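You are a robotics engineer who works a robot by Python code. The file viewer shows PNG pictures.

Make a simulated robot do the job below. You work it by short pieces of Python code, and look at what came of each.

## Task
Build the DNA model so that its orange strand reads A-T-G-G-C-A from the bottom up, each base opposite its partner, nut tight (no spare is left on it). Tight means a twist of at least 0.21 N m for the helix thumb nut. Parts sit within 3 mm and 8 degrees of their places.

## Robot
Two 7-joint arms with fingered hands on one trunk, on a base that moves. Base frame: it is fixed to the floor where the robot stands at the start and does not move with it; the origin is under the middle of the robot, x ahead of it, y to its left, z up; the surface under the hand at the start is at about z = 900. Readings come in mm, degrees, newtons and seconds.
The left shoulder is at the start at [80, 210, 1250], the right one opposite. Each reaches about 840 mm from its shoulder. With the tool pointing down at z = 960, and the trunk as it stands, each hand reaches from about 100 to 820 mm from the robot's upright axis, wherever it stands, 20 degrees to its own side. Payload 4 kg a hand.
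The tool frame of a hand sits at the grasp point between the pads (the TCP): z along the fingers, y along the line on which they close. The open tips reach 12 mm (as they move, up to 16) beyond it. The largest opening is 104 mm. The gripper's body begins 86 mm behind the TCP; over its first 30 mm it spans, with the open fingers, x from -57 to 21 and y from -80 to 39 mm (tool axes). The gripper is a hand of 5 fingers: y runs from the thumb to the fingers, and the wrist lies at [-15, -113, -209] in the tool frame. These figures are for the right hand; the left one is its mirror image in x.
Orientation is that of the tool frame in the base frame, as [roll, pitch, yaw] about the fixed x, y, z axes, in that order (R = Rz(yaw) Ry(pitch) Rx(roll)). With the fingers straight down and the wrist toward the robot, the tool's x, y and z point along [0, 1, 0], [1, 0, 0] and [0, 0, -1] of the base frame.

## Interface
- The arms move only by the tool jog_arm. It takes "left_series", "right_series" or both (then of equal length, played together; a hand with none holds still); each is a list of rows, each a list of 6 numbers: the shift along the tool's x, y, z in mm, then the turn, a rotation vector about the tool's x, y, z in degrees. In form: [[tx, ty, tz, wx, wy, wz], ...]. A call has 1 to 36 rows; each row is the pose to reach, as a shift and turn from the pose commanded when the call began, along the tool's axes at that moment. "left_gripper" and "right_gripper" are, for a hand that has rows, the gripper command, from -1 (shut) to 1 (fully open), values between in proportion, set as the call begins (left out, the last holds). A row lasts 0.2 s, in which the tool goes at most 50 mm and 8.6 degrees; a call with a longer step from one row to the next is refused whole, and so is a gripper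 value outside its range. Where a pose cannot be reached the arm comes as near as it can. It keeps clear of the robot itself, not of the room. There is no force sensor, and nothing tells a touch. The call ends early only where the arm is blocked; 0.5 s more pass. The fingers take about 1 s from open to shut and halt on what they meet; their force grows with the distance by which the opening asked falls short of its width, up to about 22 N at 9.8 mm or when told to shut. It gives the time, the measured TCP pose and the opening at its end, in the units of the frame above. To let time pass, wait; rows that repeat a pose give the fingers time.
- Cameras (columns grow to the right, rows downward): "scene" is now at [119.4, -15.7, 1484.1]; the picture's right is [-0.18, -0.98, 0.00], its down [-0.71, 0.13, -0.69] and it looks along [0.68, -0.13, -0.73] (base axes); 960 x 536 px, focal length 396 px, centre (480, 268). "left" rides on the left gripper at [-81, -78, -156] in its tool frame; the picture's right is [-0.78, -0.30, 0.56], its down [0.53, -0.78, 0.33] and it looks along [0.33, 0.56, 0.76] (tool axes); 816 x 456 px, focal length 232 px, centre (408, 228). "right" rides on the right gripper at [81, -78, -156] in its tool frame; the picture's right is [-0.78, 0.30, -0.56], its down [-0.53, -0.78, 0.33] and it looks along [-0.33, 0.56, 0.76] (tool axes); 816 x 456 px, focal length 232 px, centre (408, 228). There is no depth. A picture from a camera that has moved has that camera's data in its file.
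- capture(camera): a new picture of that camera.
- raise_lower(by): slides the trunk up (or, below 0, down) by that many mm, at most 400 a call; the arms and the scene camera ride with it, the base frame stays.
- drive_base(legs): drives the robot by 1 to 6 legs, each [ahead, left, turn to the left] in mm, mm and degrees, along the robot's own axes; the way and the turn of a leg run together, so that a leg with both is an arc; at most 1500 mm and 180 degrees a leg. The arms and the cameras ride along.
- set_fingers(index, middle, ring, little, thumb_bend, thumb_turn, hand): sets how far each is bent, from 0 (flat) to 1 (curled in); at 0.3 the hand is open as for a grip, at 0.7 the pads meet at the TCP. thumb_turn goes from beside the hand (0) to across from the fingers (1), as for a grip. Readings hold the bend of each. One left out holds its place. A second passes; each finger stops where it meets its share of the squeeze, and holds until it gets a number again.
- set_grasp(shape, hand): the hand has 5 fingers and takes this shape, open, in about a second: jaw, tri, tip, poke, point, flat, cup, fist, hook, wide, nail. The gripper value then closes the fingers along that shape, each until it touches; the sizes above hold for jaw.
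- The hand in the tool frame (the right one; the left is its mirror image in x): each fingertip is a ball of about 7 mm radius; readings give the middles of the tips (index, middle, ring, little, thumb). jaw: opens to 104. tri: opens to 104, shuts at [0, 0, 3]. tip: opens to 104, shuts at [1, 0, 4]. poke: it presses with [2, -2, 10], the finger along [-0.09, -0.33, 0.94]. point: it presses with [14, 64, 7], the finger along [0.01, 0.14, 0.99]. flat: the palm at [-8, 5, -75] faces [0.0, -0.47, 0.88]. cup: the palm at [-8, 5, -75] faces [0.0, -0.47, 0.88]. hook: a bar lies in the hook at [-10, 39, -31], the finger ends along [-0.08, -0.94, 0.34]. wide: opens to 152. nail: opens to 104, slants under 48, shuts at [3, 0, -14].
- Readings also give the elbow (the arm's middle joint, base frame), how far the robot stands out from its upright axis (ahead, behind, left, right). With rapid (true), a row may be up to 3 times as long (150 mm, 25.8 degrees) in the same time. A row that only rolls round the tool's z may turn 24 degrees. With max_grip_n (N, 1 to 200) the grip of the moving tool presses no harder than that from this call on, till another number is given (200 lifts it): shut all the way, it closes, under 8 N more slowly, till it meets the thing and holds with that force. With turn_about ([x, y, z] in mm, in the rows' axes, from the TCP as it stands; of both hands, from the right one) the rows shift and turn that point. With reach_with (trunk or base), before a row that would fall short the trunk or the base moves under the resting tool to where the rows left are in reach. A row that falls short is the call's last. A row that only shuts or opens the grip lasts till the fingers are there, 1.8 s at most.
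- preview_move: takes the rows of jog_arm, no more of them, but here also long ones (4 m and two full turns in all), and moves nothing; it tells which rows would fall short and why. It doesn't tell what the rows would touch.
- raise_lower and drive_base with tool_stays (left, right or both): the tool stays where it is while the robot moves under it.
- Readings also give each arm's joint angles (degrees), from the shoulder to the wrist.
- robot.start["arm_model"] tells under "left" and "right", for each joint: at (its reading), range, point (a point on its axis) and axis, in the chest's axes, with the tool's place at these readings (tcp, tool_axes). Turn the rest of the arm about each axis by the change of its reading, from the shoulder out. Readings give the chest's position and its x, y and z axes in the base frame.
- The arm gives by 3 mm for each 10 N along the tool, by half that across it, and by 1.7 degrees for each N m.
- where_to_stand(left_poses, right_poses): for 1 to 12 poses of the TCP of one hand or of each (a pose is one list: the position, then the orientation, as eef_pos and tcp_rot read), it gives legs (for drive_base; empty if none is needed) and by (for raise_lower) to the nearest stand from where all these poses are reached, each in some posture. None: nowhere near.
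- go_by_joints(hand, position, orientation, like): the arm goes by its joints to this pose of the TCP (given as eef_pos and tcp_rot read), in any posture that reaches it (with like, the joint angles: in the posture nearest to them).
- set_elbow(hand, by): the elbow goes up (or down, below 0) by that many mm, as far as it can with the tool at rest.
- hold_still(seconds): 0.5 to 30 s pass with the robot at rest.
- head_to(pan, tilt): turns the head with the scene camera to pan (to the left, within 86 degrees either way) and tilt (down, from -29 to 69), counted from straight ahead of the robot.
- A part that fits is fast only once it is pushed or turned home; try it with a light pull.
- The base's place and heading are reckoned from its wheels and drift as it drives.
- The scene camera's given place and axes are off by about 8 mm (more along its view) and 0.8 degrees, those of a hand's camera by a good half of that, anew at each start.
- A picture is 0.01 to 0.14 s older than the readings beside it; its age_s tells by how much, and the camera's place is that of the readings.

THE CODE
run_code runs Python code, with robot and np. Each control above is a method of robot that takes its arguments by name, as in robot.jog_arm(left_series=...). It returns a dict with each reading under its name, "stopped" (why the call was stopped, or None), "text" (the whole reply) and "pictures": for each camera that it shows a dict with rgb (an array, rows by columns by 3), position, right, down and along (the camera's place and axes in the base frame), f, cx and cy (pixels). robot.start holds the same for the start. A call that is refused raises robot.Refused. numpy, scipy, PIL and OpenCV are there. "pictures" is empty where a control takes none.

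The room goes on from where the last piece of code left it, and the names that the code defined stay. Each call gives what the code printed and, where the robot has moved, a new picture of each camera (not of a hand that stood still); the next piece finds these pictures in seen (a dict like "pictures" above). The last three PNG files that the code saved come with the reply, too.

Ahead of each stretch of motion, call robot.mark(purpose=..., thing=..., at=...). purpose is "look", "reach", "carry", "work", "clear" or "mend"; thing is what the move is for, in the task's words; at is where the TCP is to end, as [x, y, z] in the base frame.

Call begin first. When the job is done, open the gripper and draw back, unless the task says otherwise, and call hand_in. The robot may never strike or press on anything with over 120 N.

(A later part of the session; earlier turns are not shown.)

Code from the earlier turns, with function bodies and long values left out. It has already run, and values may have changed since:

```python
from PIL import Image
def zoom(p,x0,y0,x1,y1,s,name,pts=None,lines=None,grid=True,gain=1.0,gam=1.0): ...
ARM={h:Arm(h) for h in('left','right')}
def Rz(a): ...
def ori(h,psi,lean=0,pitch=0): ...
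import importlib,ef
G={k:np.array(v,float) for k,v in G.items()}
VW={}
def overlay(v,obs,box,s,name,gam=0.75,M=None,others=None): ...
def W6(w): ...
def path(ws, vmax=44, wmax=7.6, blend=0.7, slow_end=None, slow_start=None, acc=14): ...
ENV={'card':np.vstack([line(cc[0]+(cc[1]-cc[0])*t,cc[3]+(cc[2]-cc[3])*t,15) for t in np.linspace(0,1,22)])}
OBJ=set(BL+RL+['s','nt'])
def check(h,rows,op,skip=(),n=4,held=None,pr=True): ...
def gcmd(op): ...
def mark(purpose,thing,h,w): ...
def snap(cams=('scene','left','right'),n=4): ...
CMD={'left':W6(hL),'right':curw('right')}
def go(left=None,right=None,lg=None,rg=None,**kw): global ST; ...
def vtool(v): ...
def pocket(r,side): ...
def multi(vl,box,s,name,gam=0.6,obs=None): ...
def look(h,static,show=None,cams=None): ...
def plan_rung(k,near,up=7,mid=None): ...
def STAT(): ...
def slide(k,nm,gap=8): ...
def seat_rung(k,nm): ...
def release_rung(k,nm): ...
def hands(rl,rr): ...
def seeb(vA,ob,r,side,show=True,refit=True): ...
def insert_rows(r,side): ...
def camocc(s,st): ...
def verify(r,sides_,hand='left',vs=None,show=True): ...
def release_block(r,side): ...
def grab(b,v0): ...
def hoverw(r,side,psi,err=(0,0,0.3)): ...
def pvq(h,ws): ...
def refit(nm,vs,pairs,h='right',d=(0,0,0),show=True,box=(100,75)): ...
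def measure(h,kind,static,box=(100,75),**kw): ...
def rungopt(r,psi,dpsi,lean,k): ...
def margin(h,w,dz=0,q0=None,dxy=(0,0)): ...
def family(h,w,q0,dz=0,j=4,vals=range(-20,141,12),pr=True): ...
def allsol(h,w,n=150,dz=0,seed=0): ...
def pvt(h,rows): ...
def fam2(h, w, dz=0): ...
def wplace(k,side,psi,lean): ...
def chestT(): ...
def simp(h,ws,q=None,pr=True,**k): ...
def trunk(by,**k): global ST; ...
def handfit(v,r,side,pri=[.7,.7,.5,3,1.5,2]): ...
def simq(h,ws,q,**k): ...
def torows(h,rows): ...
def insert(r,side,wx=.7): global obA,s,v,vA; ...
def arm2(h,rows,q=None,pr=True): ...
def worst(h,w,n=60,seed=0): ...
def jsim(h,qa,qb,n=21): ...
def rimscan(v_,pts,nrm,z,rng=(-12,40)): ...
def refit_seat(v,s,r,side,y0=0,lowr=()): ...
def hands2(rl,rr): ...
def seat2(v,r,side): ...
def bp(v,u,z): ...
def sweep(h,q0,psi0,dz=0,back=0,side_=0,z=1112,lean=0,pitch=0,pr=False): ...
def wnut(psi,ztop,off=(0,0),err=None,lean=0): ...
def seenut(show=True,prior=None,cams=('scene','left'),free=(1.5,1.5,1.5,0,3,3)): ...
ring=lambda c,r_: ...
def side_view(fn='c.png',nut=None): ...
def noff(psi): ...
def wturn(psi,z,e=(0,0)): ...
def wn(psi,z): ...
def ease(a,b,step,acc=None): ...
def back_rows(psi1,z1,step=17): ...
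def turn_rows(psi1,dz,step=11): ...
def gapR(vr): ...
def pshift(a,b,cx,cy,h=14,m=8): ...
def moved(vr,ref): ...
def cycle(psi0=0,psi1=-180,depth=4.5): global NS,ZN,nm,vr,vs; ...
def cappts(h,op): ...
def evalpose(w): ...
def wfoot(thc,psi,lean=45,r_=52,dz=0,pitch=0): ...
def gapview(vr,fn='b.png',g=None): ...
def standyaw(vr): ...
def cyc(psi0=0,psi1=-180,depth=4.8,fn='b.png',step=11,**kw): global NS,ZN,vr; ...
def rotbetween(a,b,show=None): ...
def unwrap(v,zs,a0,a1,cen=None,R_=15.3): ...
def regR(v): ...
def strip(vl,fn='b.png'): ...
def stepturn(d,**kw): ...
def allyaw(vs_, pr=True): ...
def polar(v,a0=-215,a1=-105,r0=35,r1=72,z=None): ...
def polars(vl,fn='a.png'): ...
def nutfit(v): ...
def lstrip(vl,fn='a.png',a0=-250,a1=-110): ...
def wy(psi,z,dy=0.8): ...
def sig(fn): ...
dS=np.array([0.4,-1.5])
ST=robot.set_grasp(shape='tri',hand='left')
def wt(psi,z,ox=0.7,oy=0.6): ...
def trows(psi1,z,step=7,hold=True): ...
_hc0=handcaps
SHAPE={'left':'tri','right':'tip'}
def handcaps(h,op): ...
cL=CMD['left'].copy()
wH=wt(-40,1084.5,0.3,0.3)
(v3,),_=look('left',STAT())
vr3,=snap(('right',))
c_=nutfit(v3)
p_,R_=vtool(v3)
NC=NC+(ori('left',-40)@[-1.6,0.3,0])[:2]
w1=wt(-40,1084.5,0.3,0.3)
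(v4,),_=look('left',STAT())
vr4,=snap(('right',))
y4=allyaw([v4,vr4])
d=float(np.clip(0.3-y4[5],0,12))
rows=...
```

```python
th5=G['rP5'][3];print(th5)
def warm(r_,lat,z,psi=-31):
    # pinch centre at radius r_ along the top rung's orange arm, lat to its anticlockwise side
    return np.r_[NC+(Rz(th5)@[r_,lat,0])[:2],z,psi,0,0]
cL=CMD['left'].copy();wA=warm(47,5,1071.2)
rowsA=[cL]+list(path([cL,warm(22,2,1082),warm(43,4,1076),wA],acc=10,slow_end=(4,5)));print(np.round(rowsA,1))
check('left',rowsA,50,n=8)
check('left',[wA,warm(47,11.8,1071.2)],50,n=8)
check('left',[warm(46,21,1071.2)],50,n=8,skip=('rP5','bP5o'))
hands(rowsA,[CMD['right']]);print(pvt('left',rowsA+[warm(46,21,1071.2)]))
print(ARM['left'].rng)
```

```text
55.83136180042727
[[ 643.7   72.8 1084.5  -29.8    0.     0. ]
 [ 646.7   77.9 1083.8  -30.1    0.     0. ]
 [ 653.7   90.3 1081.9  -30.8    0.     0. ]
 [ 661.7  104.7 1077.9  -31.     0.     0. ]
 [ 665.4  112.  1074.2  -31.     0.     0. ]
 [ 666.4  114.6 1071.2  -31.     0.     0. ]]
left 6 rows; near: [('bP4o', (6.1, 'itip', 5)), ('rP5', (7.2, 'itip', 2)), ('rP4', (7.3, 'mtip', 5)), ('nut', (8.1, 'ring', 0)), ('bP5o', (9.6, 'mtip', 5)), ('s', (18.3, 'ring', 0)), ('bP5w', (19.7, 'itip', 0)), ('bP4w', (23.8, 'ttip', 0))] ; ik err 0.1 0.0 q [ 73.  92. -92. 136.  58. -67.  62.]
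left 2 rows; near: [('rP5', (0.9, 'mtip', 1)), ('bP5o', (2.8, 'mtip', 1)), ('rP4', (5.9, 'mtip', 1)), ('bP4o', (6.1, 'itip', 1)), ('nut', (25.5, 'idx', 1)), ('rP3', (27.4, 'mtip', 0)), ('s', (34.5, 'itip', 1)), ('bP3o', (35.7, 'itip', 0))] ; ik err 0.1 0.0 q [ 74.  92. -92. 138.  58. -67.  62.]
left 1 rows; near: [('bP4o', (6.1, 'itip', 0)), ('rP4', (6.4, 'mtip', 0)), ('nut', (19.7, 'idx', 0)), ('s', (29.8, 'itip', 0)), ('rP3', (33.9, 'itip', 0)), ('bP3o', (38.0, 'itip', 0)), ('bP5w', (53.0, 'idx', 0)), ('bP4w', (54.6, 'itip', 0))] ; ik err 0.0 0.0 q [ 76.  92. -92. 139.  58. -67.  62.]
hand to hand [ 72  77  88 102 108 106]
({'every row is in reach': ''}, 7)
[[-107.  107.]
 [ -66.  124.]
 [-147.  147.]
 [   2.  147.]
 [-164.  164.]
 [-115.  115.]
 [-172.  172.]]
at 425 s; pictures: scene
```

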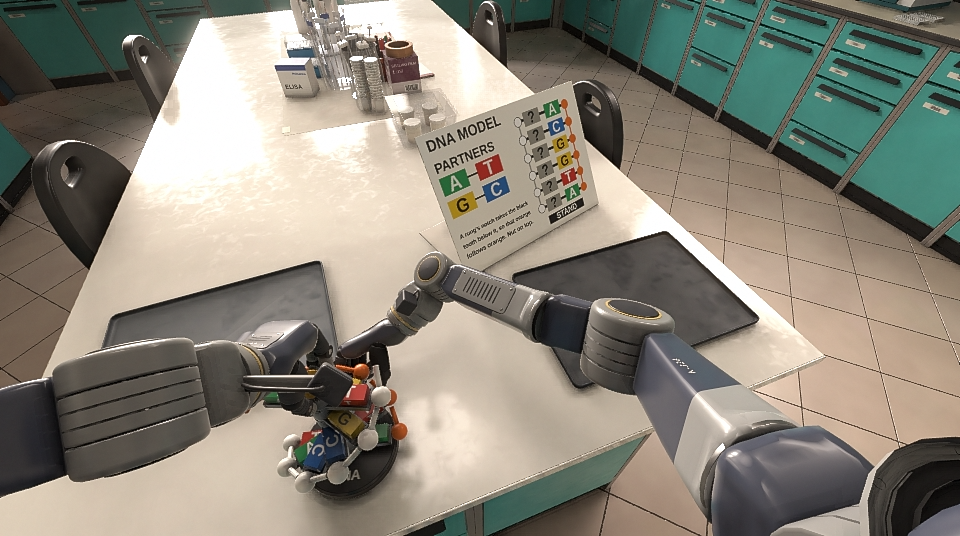

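```python
mark('reach','top rung','left',wA);go(left=rowsA,lg=gcmd(50),max_grip_n=200)
(v6,),_=look('left',STAT());vr6,=snap(('right',));s,=snap(('scene',));camocc(s,s['st']);y6=allyaw([s,v6,vr6])
p_,R_=vtool(v6);Qr=Rz(G['rP5'][3])
for t_,nm_ in zip(ST['left_fingertips'],'imrlt'):print(nm_,(Qr.T@(p_+R_@t_-np.r_[G['s'][:2],0])).round(1))
zoom(v6,325,185,505,345,5,'a.png',gam=.6);zoom(vr6,60,0,420,200,4,'b.png',gam=.6)
```

```text
left t 427.8 at [ 668.2  115.1 1071.8  -31.     0.1    0.1] err [ 1.8  0.5  0.6 -0.   0.1  0.1] width 51.1 q [ 73.  92. -92. 137.  57. -67.  62.]
['L259']
L259 [-0.    0.08  0.6   0.01 -0.07  0.13] tool-cmd [ 1.47  0.36  0.8   0.29  0.07 -0.07]
['R260']
['S261']
yaw off nominal [-1.3 -4.5 -3.6 -4.  -5.4 -9.7] height [ 0.1  0.1  0.  -0.  -0.3 -0.4] n [array([-0.24,  0.29,  1.15,  0.01,  0.02,  0.03]), array([ 0.2 , -0.04,  0.46,  0.04, -0.02,  0.  ]), array([-1.26, -0.27, -1.  , -0.16, -0.1 ,  0.02])]
i [  40.9  -30.5 1072.6]
m [  58.7  -29.  1071.5]
r [  72.4   12.3 1129.8]
l [  84.5   14.2 1137. ]
t [  46.3   36.9 1072.7]
at 428 s; pictures: scene, left, a.png, b.png
```

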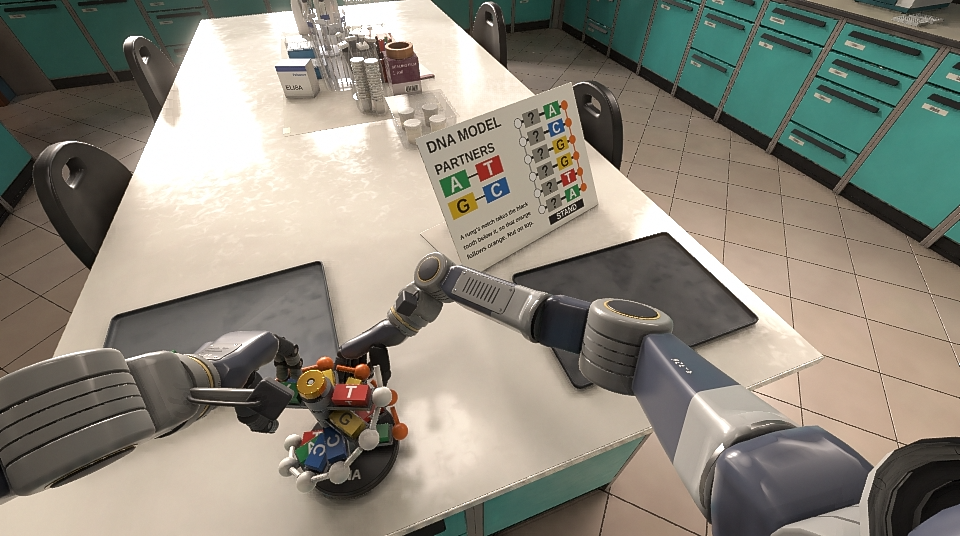

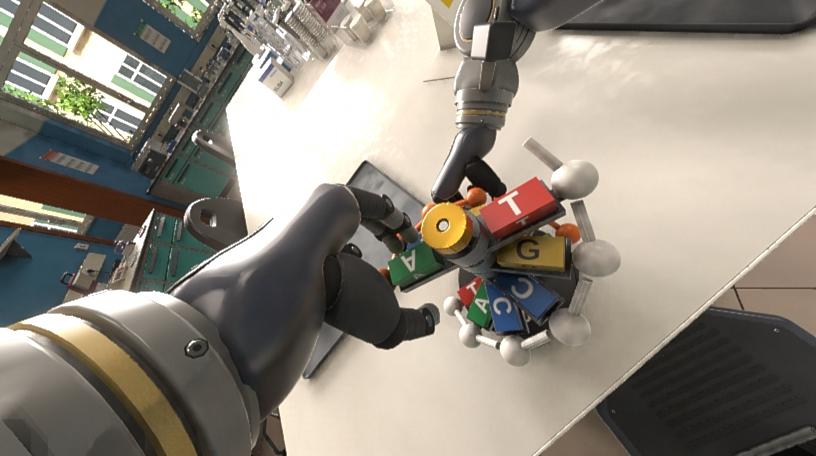

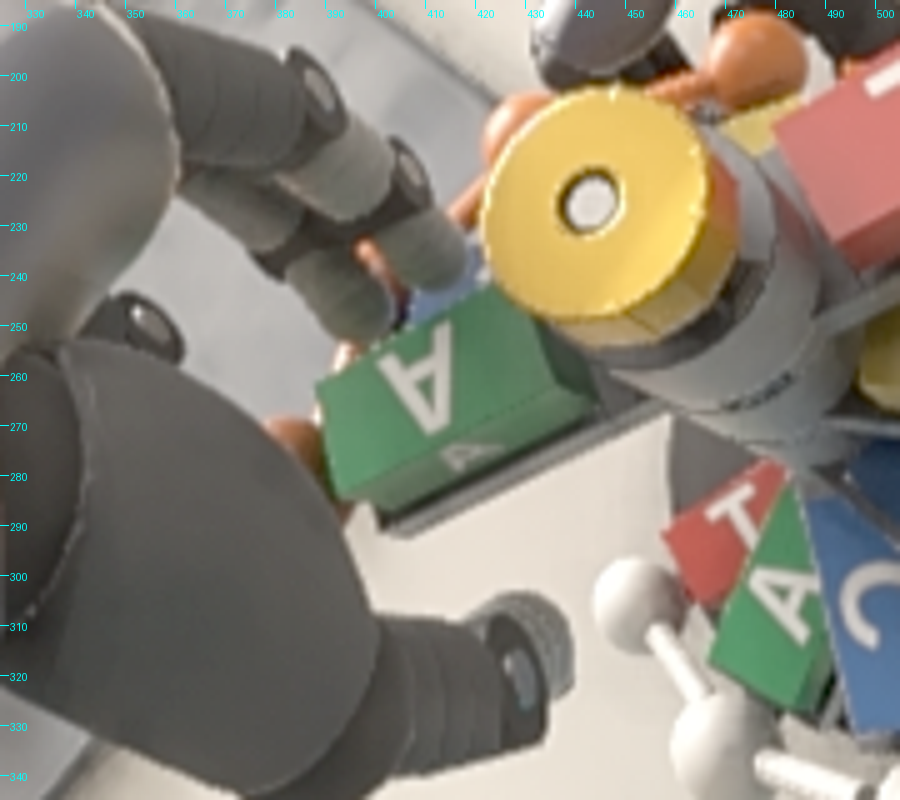

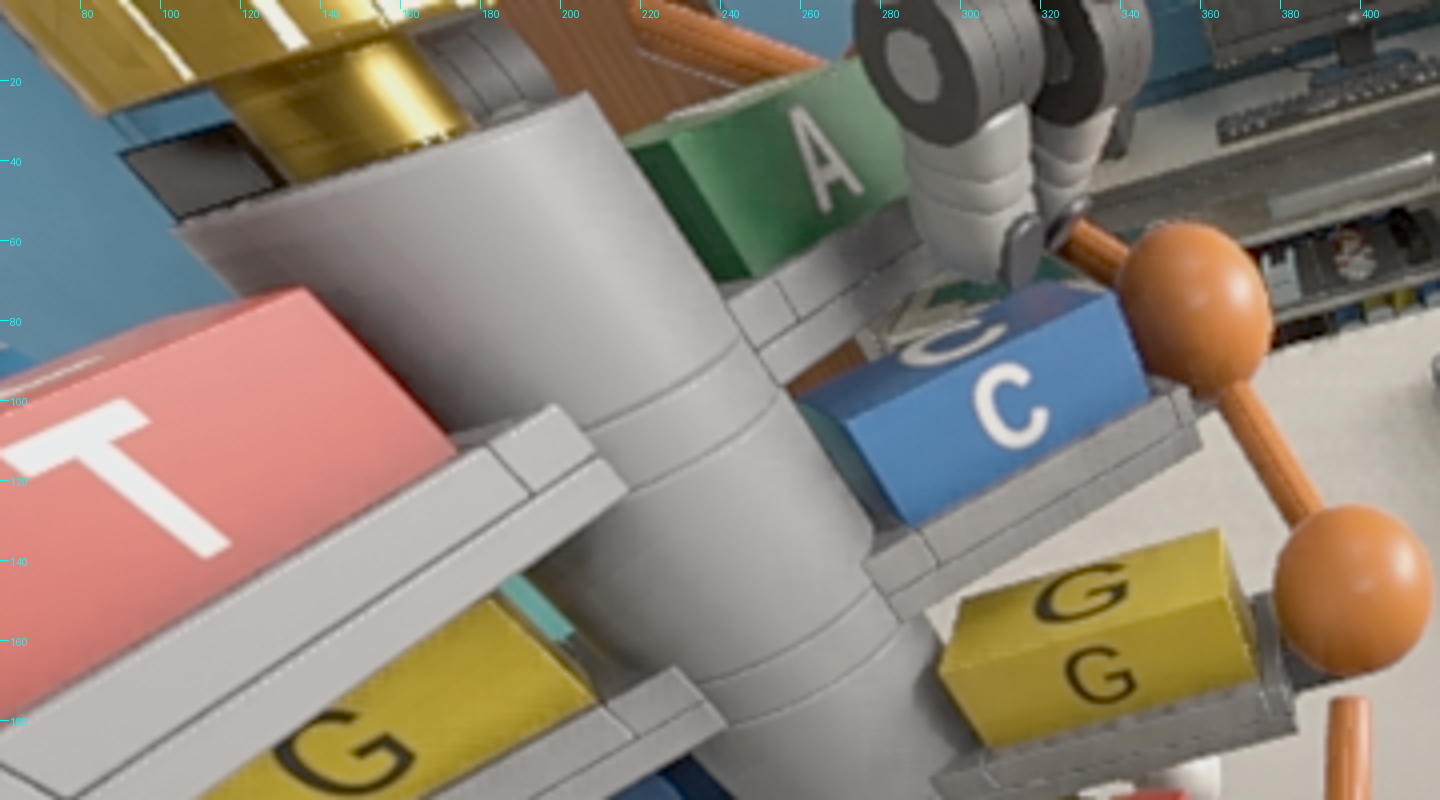

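```python
rowsP=[warm(45.5,8,1070.3),warm(44.3,12,1070.0),warm(44,15.5,1070.0),warm(43.8,18.5,1070.0),warm(43.6,20.5,1070.0),warm(43.6,21,1070.0)]
mark('work','top rung','left',rowsP[-1]);go(left=rowsP);print(ST['left_fingertips'],ST['right_eef_pos'])
(v7,),_=look('left',STAT());vr7,=snap(('right',));s,=snap(('scene',));camocc(s,s['st']);print(standyaw(vr7));y7=allyaw([s,v7,vr7])
p_,R_=vtool(v7);Qr=Rz(G['rP5'][3])
for t_,nm_ in zip(ST['left_fingertips'][:2],'im'):print(nm_,(Qr.T@(p_+R_@t_-np.r_[G['s'][:2],0])).round(1))
multi([v6,v7],(345,165,525,325),4,'a.png',gam=.6)
zoom(vr6,60,0,420,130,4,'b.png',gam=.6);i1=np.array(Image.open('b.png'));zoom(vr7,60,0,420,130,4,'b.png',gam=.6);Image.fromarray(np.vstack([i1,np.array(Image.open('b.png'))])).save('b.png')
print([pshift(vr6,vr7,*u_).round(1) for u_ in((470,90),(395,230),(295,352),(350,70))])
```

```text
left t 429.5 at [ 654.8  118.8 1069.7  -30.7   -0.    -0.5] err [ 3.6 -1.9 -0.3  0.3 -0.  -0.5] width 54.0 q [ 75.  92. -93. 140.  56. -68.  64.]
[[-8.8, 35.9, 4.4], [9.2, 35.7, 4.5], [24.2, -8.1, -55.2], [37.2, -8.0, -61.5], [0.5, -33.1, 2.9]] [693.3, 41.5, 928.3]
['L262']
L262 [ 0.14  0.78 -0.11  0.12  0.03 -0.56] tool-cmd [ 3.88 -1.39  0.2  -0.22 -0.15 -0.47]
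['R263']
['S264']
[np.float64(-1.0), np.float64(-3.9), np.float64(-3.2), np.float64(-2.8), np.float64(-4.9), np.float64(-8.7)]
yaw off nominal [-0.8 -4.1 -3.1 -3.4 -4.5 -8.3] height [ 0.2  0.2  0.2  0.  -0.3 -0.4] n [array([0.33, 0.35, 1.01, 0.01, 0.06, 0.01]), array([-0.35,  0.9 ,  0.21,  0.04,  0.02, -0.  ]), array([-0.55, -0.01, -0.18, -0.12, -0.09,  0.14])]
i [  37.2  -19.8 1070.2]
m [  55.2  -18.8 1070.1]
[array([-0.3, -0.4]), array([-1.1, -1. ]), array([-0.5, -0.1]), array([-1.9, -0.3])]
at 429 s; pictures: scene, left, a.png, b.png
```

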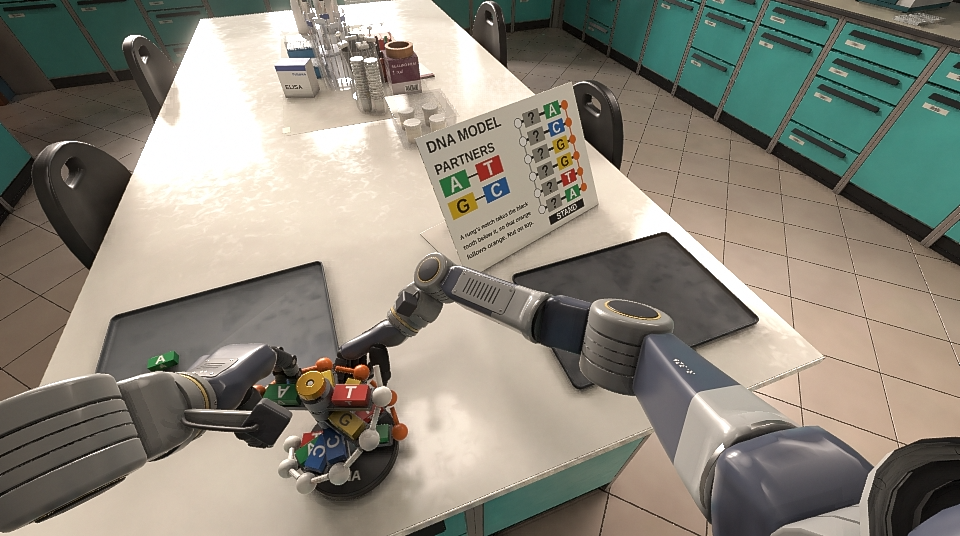

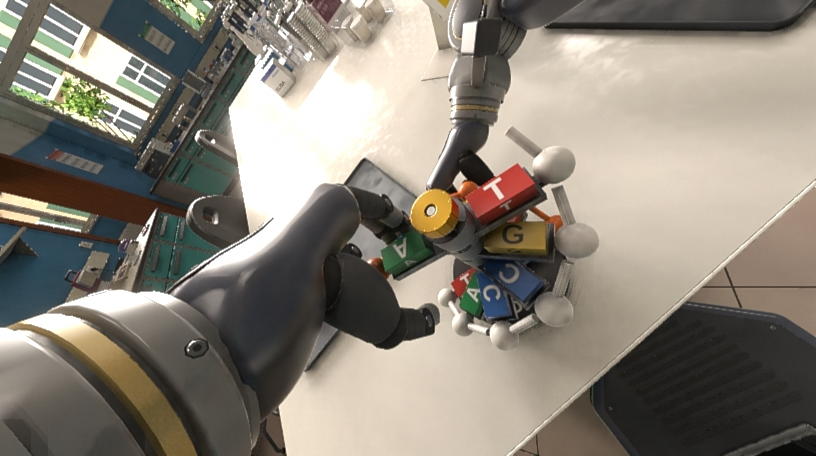

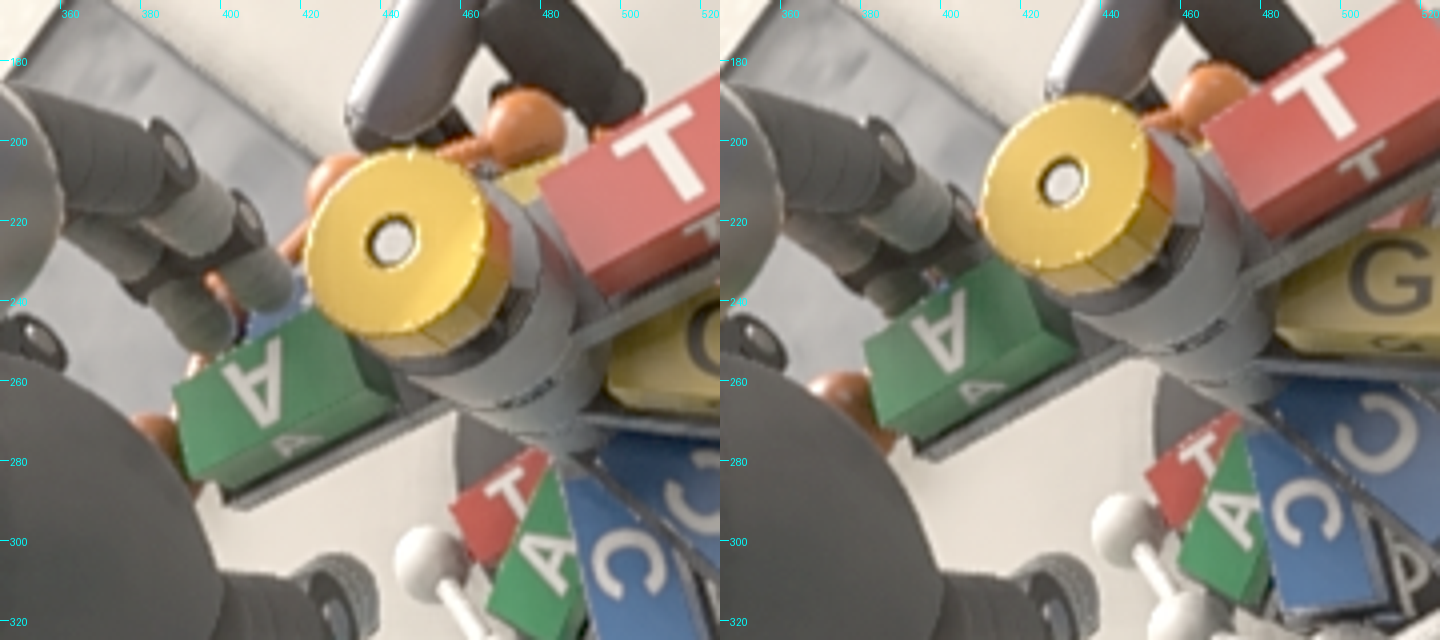

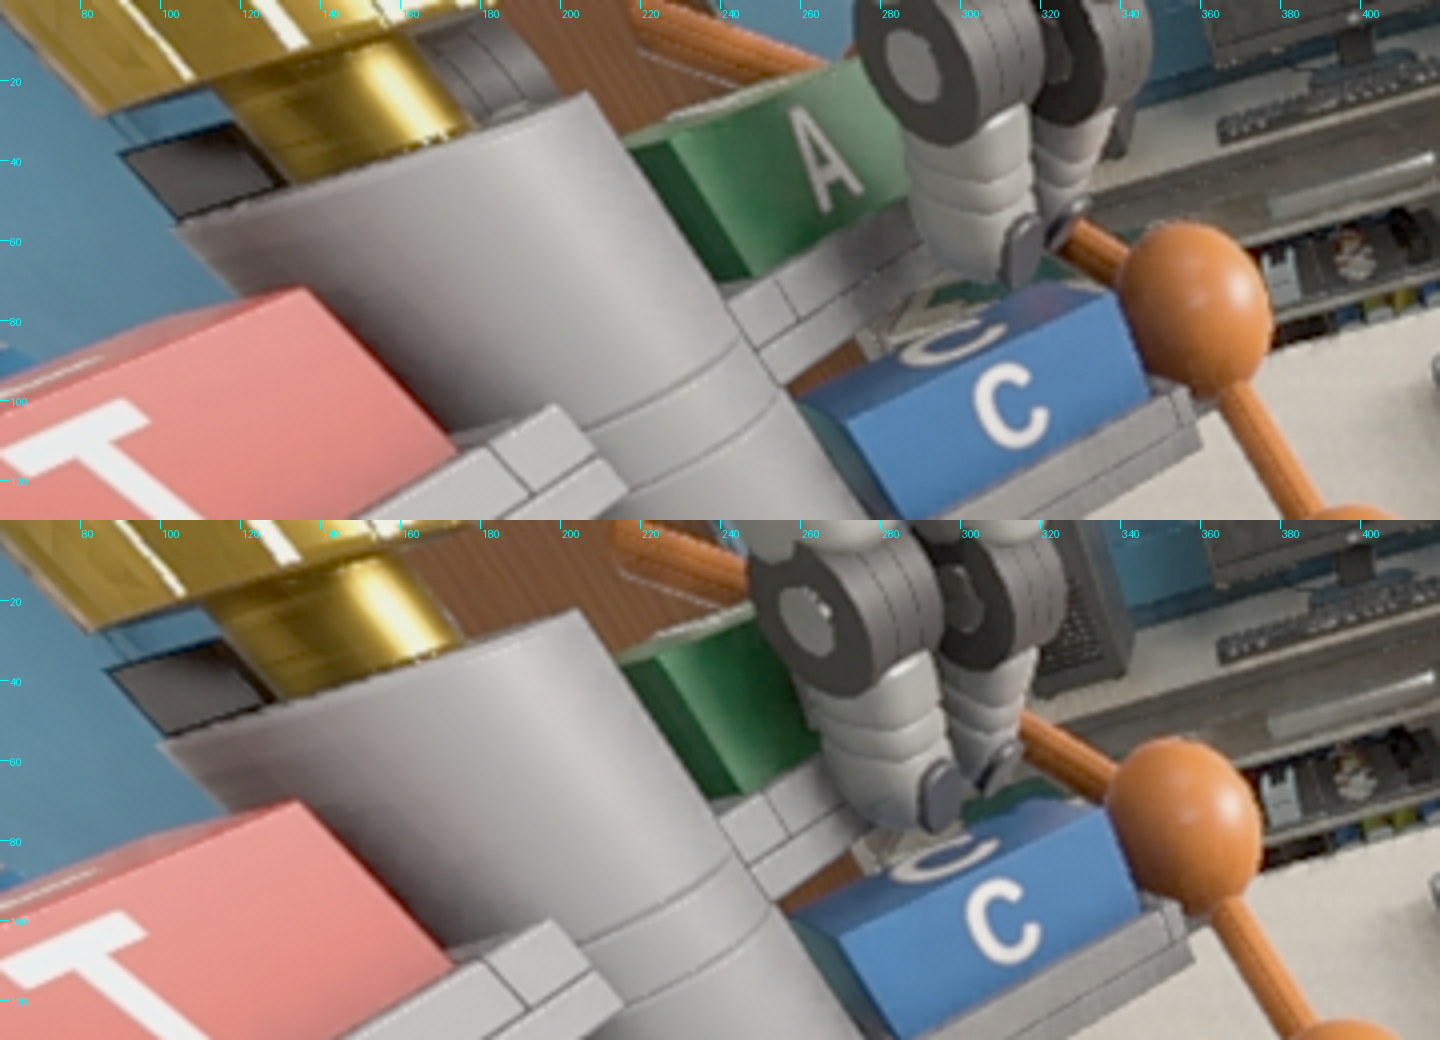

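```python
V={v['id']:v for v in (VW.values() if isinstance(VW,dict) else VW)}
import copy
keep={k:np.array(G[k]).copy() for k in G if k=='s' or k[:2] in('rP','bP') or k.startswith('n_R')}
ids=['R175','R176','R178','R180','R182','R184','R185','R188','R189','R192','R194','R196','R198','R201','R204','R206','R209','R211','R214','R217','R222','R226','R229','R234','R236','R242','R250','R260','R263']
prev=None
for k in ids[::-1]:
    v=V[k];old=v['st']['t']<412.5
    G['s'][:2]=keep['s'][:2]-(dS if old else 0)
    for o in OBJ:
        if o[:2] in('rP','bP'):G[o][:2]=G['s'][:2]+(keep[o][:2]-keep['s'][:2]) if o[:2]=='rP' else G[o][:2]
    y_=allyaw([v],pr=False);print(k,v['st']['t'],'psi',round(v['cmd']['left'][3]),'w',v['st']['left_width'],y_.round(1),'h5',round(G['rP5'][2]-G['s'][2]-162,1))
for k in keep:G[k]=keep[k].copy()
```

```text
R263 429.5 psi -31 w 54.0 [-0.7 -3.9 -3.  -2.3 -4.6 -8.5] h5 -0.5
R260 427.8 psi -31 w 51.1 [ -1.2  -4.4  -3.5  -3.   -5.4 -10. ] h5 -0.4
R250 420.8 psi -75 w 49.0 [ -1.4  -4.5  -3.6  -3.   -5.6 -10.1] h5 -0.3
R242 413.6 psi -54 w 44.5 [-1.2 -4.3 -3.4 -2.9 -5.3 -9.8] h5 -0.4
R236 408.5 psi -54 w 42.5 [ -2.1  -5.1  -4.2  -3.5  -6.1 -10.4] h5 -0.3
R234 406.3 psi -40 w 4.4 [ -2.   -5.   -4.2  -3.7  -6.1 -10.5] h5 -0.3
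R229 403.2 psi -26 w 24.2 [ -2.   -5.2  -4.2  -3.4  -6.1 -10.6] h5 -0.3
R226 399.8 psi -38 w 44.4 [ -2.   -5.1  -4.2  -3.5  -6.1 -10.5] h5 -0.3
R222 397.0 psi -33 w 22.7 [ -2.   -5.1  -4.1  -3.5  -6.1 -10.5] h5 -0.3
R217 393.6 psi -25 w 44.4 [ -2.   -5.1  -4.2  -3.5  -6.1 -10.6] h5 -0.3
R214 392.4 psi -64 w 44.0 [ -2.   -5.1  -4.2  -3.5  -6.1 -10.5] h5 -0.3
R211 391.6 psi -64 w 15.3 [ -1.9  -5.1  -4.2  -3.7  -6.2 -10.6] h5 -0.5
R209 387.2 psi -56 w 45.2 [ -2.2  -5.4  -4.5  -3.8  -6.5 -10.9] h5 -0.5
R206 386.3 psi -69 w 44.1 [ -2.3  -5.6  -4.6  -3.9  -6.5 -11. ] h5 -0.4
R204 385.6 psi -69 w 17.0 [ -3.   -5.8  -4.9  -4.3  -7.  -11.4] h5 -0.4
R201 384.4 psi -60 w 19.5 [-2.2 -3.2 -2.6 -2.7 -5.1 -8.2] h5 -0.6
R198 383.1 psi -50 w 22.0 [-2.1 -2.9 -1.3 -0.8 -4.2 -5.1] h5 -0.5
R196 382.0 psi -40 w 22.5 [-2.  -2.9 -1.2 -0.8 -1.3 -5. ] h5 -0.5
R194 379.5 psi -31 w 44.0 [-1.9 -2.7 -0.9 -0.4 -0.7 -4.1] h5 -0.4
R192 378.5 psi -50 w 44.0 [-1.9 -2.7 -0.9 -0.4 -0.8 -4.1] h5 -0.4
R189 376.8 psi -50 w 22.9 [-1.9 -2.7 -0.9 -0.6 -0.8 -4.2] h5 -0.4
R188 373.2 psi -25 w 46.4 [-1.8 -2.6 -0.7 -0.3 -0.5 -3.7] h5 -0.3
R185 371.6 psi -25 w 14.6 [-1.8 -2.6 -0.6 -0.2 -0.5 -3.8] h5 -0.3
R184 369.3 psi 0 w 44.4 [-1.6 -2.2 -0.1  0.3  0.  -2.9] h5 -0.3
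R182 365.1 psi -180 w 24.3 [-1.3 -1.9  0.4  0.9  0.5 -2.4] h5 -0.1
R180 355.8 psi -180 w 23.8 [-1.3 -1.7  0.5  0.9  0.6 -2.3] h5 -0.1
R178 346.3 psi -180 w 23.7 [-1.3 -1.7  0.5  0.6  0.6 -2.3] h5 -0.1
R176 340.8 psi 0 w 46.3 [-1.2 -1.7  0.5  0.8  0.6 -2.3] h5 -0.3
R175 339.1 psi 0 w 46.3 [-1.1 -1.6  0.5  0.8  0.5 -2.4] h5 0.1
at 429 s; pictures: none, as the robot has not moved
```

```python
cL=CMD['left'].copy();pre=[cL,warm(44,9,1071),warm(32,3,1088,-33)]
NCH=NC.copy();NC=np.array([645.3,74.2]);w2=wt(-95,1101.8,0.5,0.5)
rows=path(pre+[wt(-46,1101.5,.5,.5),w2],acc=12);print(np.round(rows,1))
check('left',rows[2:],50,n=6);hands(rows,[CMD['right']])
o=pvt('left',rows);print(o)
if 'every row is in reach' in o[0]:
    mark('mend','thumb nut','left',w2);go(left=rows)
    (v8,),_=look('left',STAT());vr8,=snap(('right',));s,=snap(('scene',));camocc(s,s['st']);y8=allyaw([s,v8,vr8])
    c_=nutfit(v8);p_,R_=vtool(v8);print('nut',c_,'in tool',(R_.T@(c_-p_)).round(2),ST['left_fingertips'])
    zoom(v8,365,205,465,345,6,'a.png',gam=.6);multi([vr6,vr8],(70,0,190,45),6,'b.png',gam=.6)
```

```text
[[ 657.1  116.9 1070.7  -31.     0.     0. ]
 [ 660.1  105.3 1082.3  -32.5    0.     0. ]
 [ 654.6   92.3 1092.2  -37.3    0.     0. ]
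 [ 648.3   80.8 1098.2  -43.9    0.     0. ]
 [ 645.4   75.6 1100.9  -51.     0.     0. ]
 [ 644.7   74.3 1101.6  -58.1    0.     0. ]
 [ 644.7   74.4 1101.6  -65.2    0.     0. ]
 [ 644.7   74.5 1101.7  -72.3    0.     0. ]
 [ 644.8   74.6 1101.7  -79.3    0.     0. ]
 [ 644.8   74.6 1101.7  -85.9    0.     0. ]
 [ 644.8   74.7 1101.8  -90.7    0.     0. ]
 [ 644.8   74.7 1101.8  -93.8    0.     0. ]
 [ 644.8   74.7 1101.8  -95.     0.     0. ]]
left 11 rows; near: [('rP5', (5.4, 'itip', 1)), ('nut', (7.6, 'itip', 1)), ('bP5w', (9.7, 'itip', 8)), ('bP5o', (11.0, 'ttip', 10)), ('s', (19.1, 'itip', 1)), ('rP4', (24.3, 'itip', 0))] ; ik err 0.1 0.0 q [ 69.  87. -82. 118. 107. -65. -27.]
hand to hand [110 102  89  77  72  70  70  71  70  70  70  70  70]
({'every row is in reach': ''}, 13)
left t 432.5 at [ 643.8   75.8 1100.8  -95.2    0.1   -0.1] err [-1.   1.1 -1.  -0.2  0.1 -0.1] width 48.7 q [ 69.  86. -82. 118. 106. -65. -26.]
['L265']
L265 [ 0.44  0.08  0.78 -0.1  -0.05 -0.44] tool-cmd [-1.3   0.9   0.21 -0.55 -0.01 -0.21]
['R266']
['S267']
yaw off nominal [-0.7 -3.1 -0.1 -0.6 -0.4 -5.9] height [-0.1 -0.  -0.3 -0.2 -0.3 -0.5] n [array([ 0.47,  0.3 ,  1.13, -0.02,  0.07,  0.03]), array([ 0.61, -0.28,  0.5 , -0.09,  0.13,  0.18]), array([-0.44, -0.17, -0.15, -0.17, -0.  , -0.03])]
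nut [ 644.54   73.6  1108.6 ] in tool [ 0.46  1.12 -3.17] [[-9.0, 31.0, 4.0], [9.2, 32.3, 4.3], [25.3, -7.2, -54.8], [36.3, -8.2, -61.9], [0.5, -33.1, 2.9]]
at 433 s; pictures: scene, left, a.png, b.png
```

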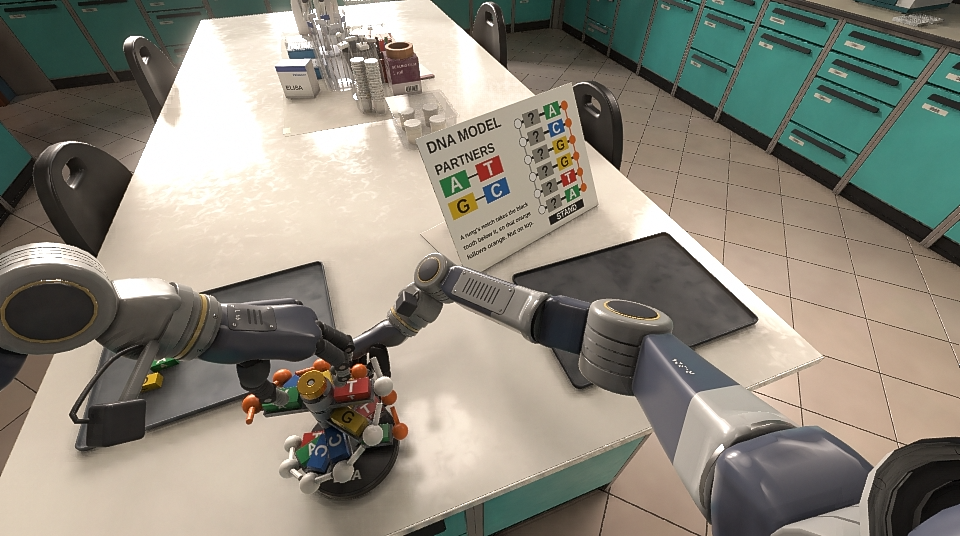

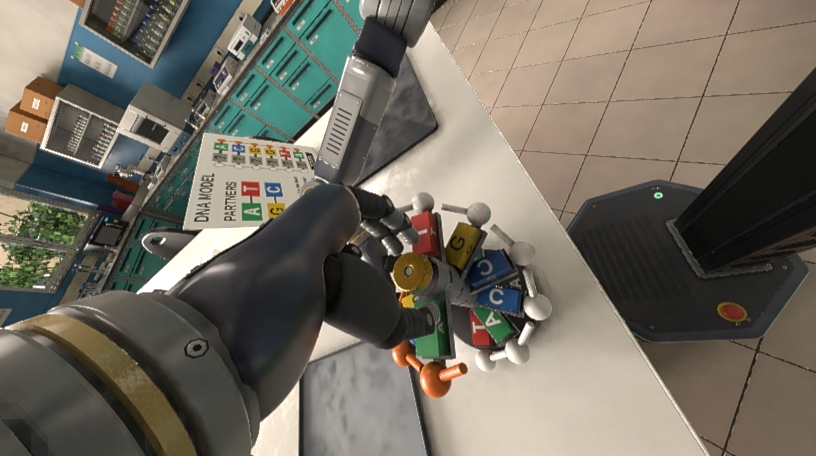

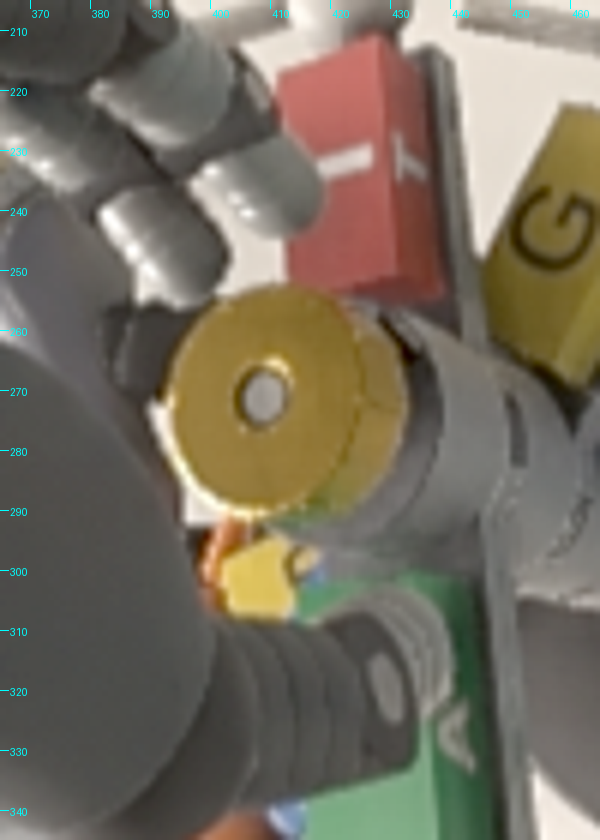

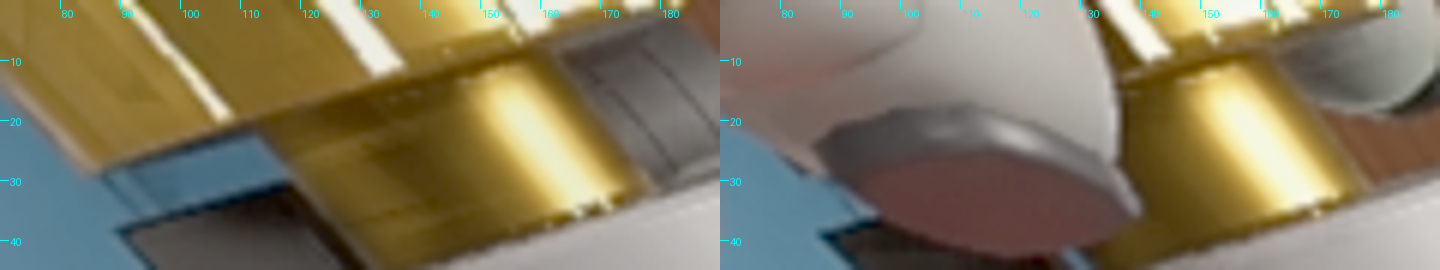

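```python
def allyaw2(vs_,pr=True):
    # coarse search per rung first, then the joint fit
    for k_ in range(6):
        o='rP%d'%k_;oth=[x for x in OBJ if x!=o and x[:3]!='bP%d'%k_]+['rX']
        G['rX']=W6(G[o]).copy()
        ef.fit(G,[(v,'rX') for v in vs_],{'rX':([.3,.3,.5,6,.3,.3],G['rX'].copy())},rads=(8,6,4,2.5,1.5),others=oth,verbose=False)
        G[o][3]=G['rX'][3]
        for sd in 'ow':t,Q=pocket(o,sd);G['bP%s%s'%(o[2],sd)]=np.r_[t,G[o][3],0,0]
    return allyaw(vs_,pr)
print(allyaw2([s,v8,vr8]).round(1));print(allyaw2([s,v8,vr8]).round(1))
names=['rP%d'%k_ for k_ in range(6)]
overlay(vr8,names,(0,0,450,400),3,'b.png',gam=.6,others=list(OBJ));overlay(v8,names,(380,180,570,410),5,'a.png',gam=.6,others=list(OBJ));overlay(s,names+['s'],(235,345,420,505),7,'c.png',gam=.6,others=list(OBJ))
```

```text
yaw off nominal [-0.7 -3.1 -0.  -0.6 -0.5  0.9] height [-0.   0.  -0.3 -0.1 -0.3 -0.5] n [array([ 0.44,  0.28,  0.89, -0.  ,  0.06,  0.03]), array([ 0.39, -0.42,  0.5 , -0.03,  0.05,  0.12]), array([-0.38, -0.14, -0.11, -0.2 , -0.01, -0.03])]
[-0.7 -3.1 -0.  -0.6 -0.5  0.9]
yaw off nominal [-0.7 -3.1 -0.  -0.6 -0.5  0.9] height [-0.   0.  -0.3 -0.1 -0.3 -0.5] n [array([ 0.34,  0.24,  0.92, -0.  ,  0.05,  0.03]), array([ 0.31, -0.49,  0.51, -0.01,  0.03,  0.13]), array([-0.41, -0.14, -0.12, -0.19, -0.01, -0.03])]
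[-0.7 -3.1 -0.  -0.6 -0.5  0.9]
at 433 s; pictures: b.png, a.png, c.png
```

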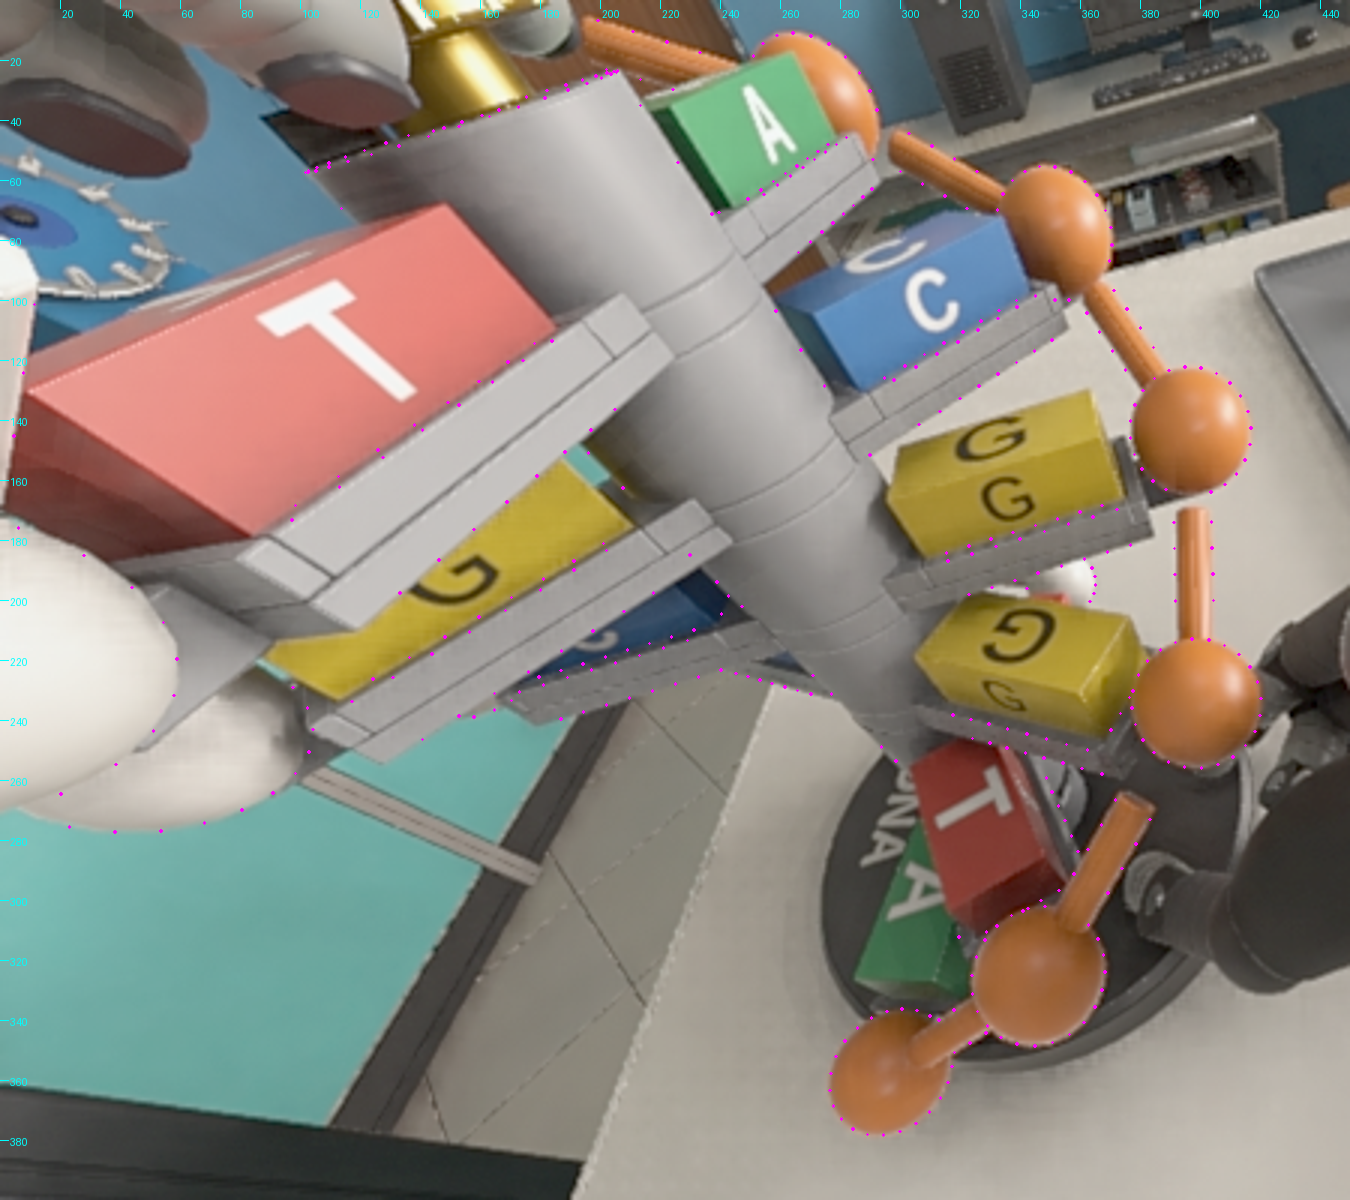

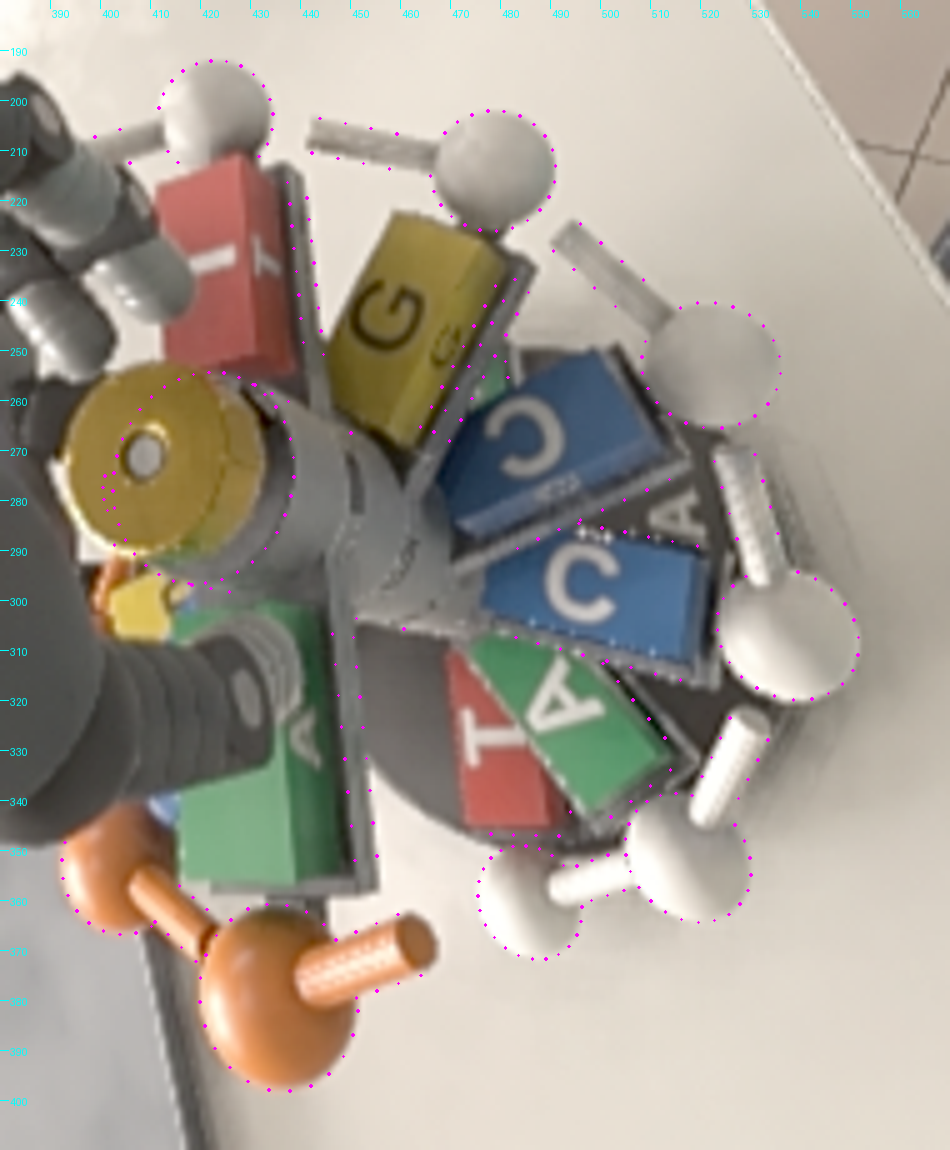

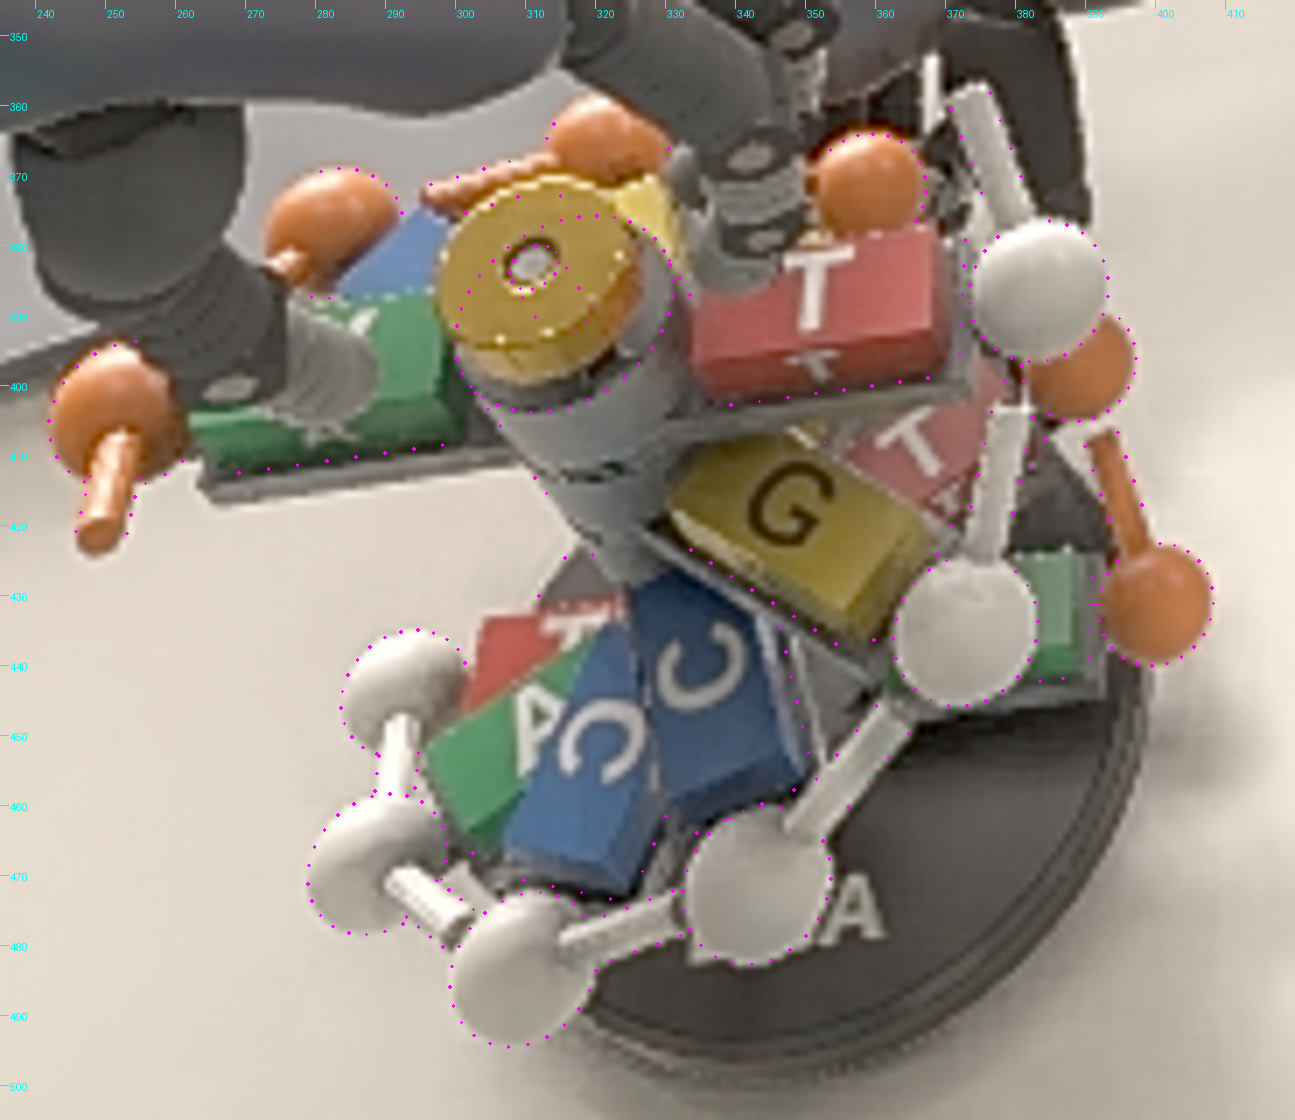

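```python
NCN=NC.copy();cL=CMD['left'].copy();wa=wt(-58,1101,.5,.5);NC=np.array([645.0,72.6]);wH=wt(-33,1084.5,.3,.3)
rows=path([cL,wa,wt(-36,1095,.3,.3),wH],acc=12,slow_end=(4,5));print(np.round(rows[:,2:4],1).tolist())
ENV['nut'][:,:2]+=G['s'][:2]-ENV['nut'][:,:2].mean(0)
out=check('left',rows,54,n=6);check('left',[wH,wt(-28,1084.5,.3,.3)],36,n=5)
if out[0][1][0]>4:
    mark('mend','top rung','left',wH);go(left=rows,lg=gcmd(54))
    (v9,),_=look('left',STAT());vr9,=snap(('right',));p_,R_=vtool(v9);e_=R_.T@(np.r_[G['s'][:2],1084.5]-p_);print('hub in tool',e_.round(2))
    print(allyaw2([v9,vr9],False).round(1))
    multi([vr6,vr9],(70,0,190,45),6,'b.png',gam=.6)
```

```text
[[1101.8, -93.8], [1101.7, -90.8], [1101.6, -86.0], [1101.5, -79.5], [1101.3, -72.5], [1101.1, -65.4], [1100.3, -58.4], [1099.1, -51.3], [1097.2, -44.5], [1094.8, -39.1], [1091.6, -35.5], [1087.1, -33.7], [1084.5, -33.0]]
left 13 rows; near: [('rP5', (8.5, 'ttip', 12)), ('nut', (8.5, 'ring', 12)), ('bP5w', (9.6, 'itip', 3)), ('bP5o', (10.1, 'ttip', 0)), ('rP4', (15.6, 'ttip', 12)), ('s', (18.5, 'ring', 12))] ; ik err 0.0 0.0 q [ 60.  98. -91. 137.  59. -70.  74.]
left 2 rows; near: [('rP5', (-0.3, 'ttip', 0)), ('nut', (7.1, 'ttip', 1)), ('bP5w', (9.5, 'itip', 0)), ('rP4', (10.7, 'ttip', 1)), ('s', (13.4, 'ttip', 0))] ; ik err 0.1 0.0 q [ 56. 102. -93. 137.  59. -72.  83.]
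left t 435.6 at [ 644.7   73.4 1083.6  -32.9   -0.     0. ] err [ 0.1  0.8 -0.9  0.1 -0.   0. ] width 52.9 q [ 60.  98. -89. 137.  60. -71.  74.]
['L268']
L268 [ 0.92  0.63  0.82  0.   -0.17  0.16] tool-cmd [-0.06  1.13 -0.3   0.14 -0.09  0.05]
['R269']
hub in tool [-0.55 -0.1   3.4 ]
[-0.6 -3.  -0.2 -0.6 -0.4  1.1]
at 436 s; pictures: scene, left, b.png
```

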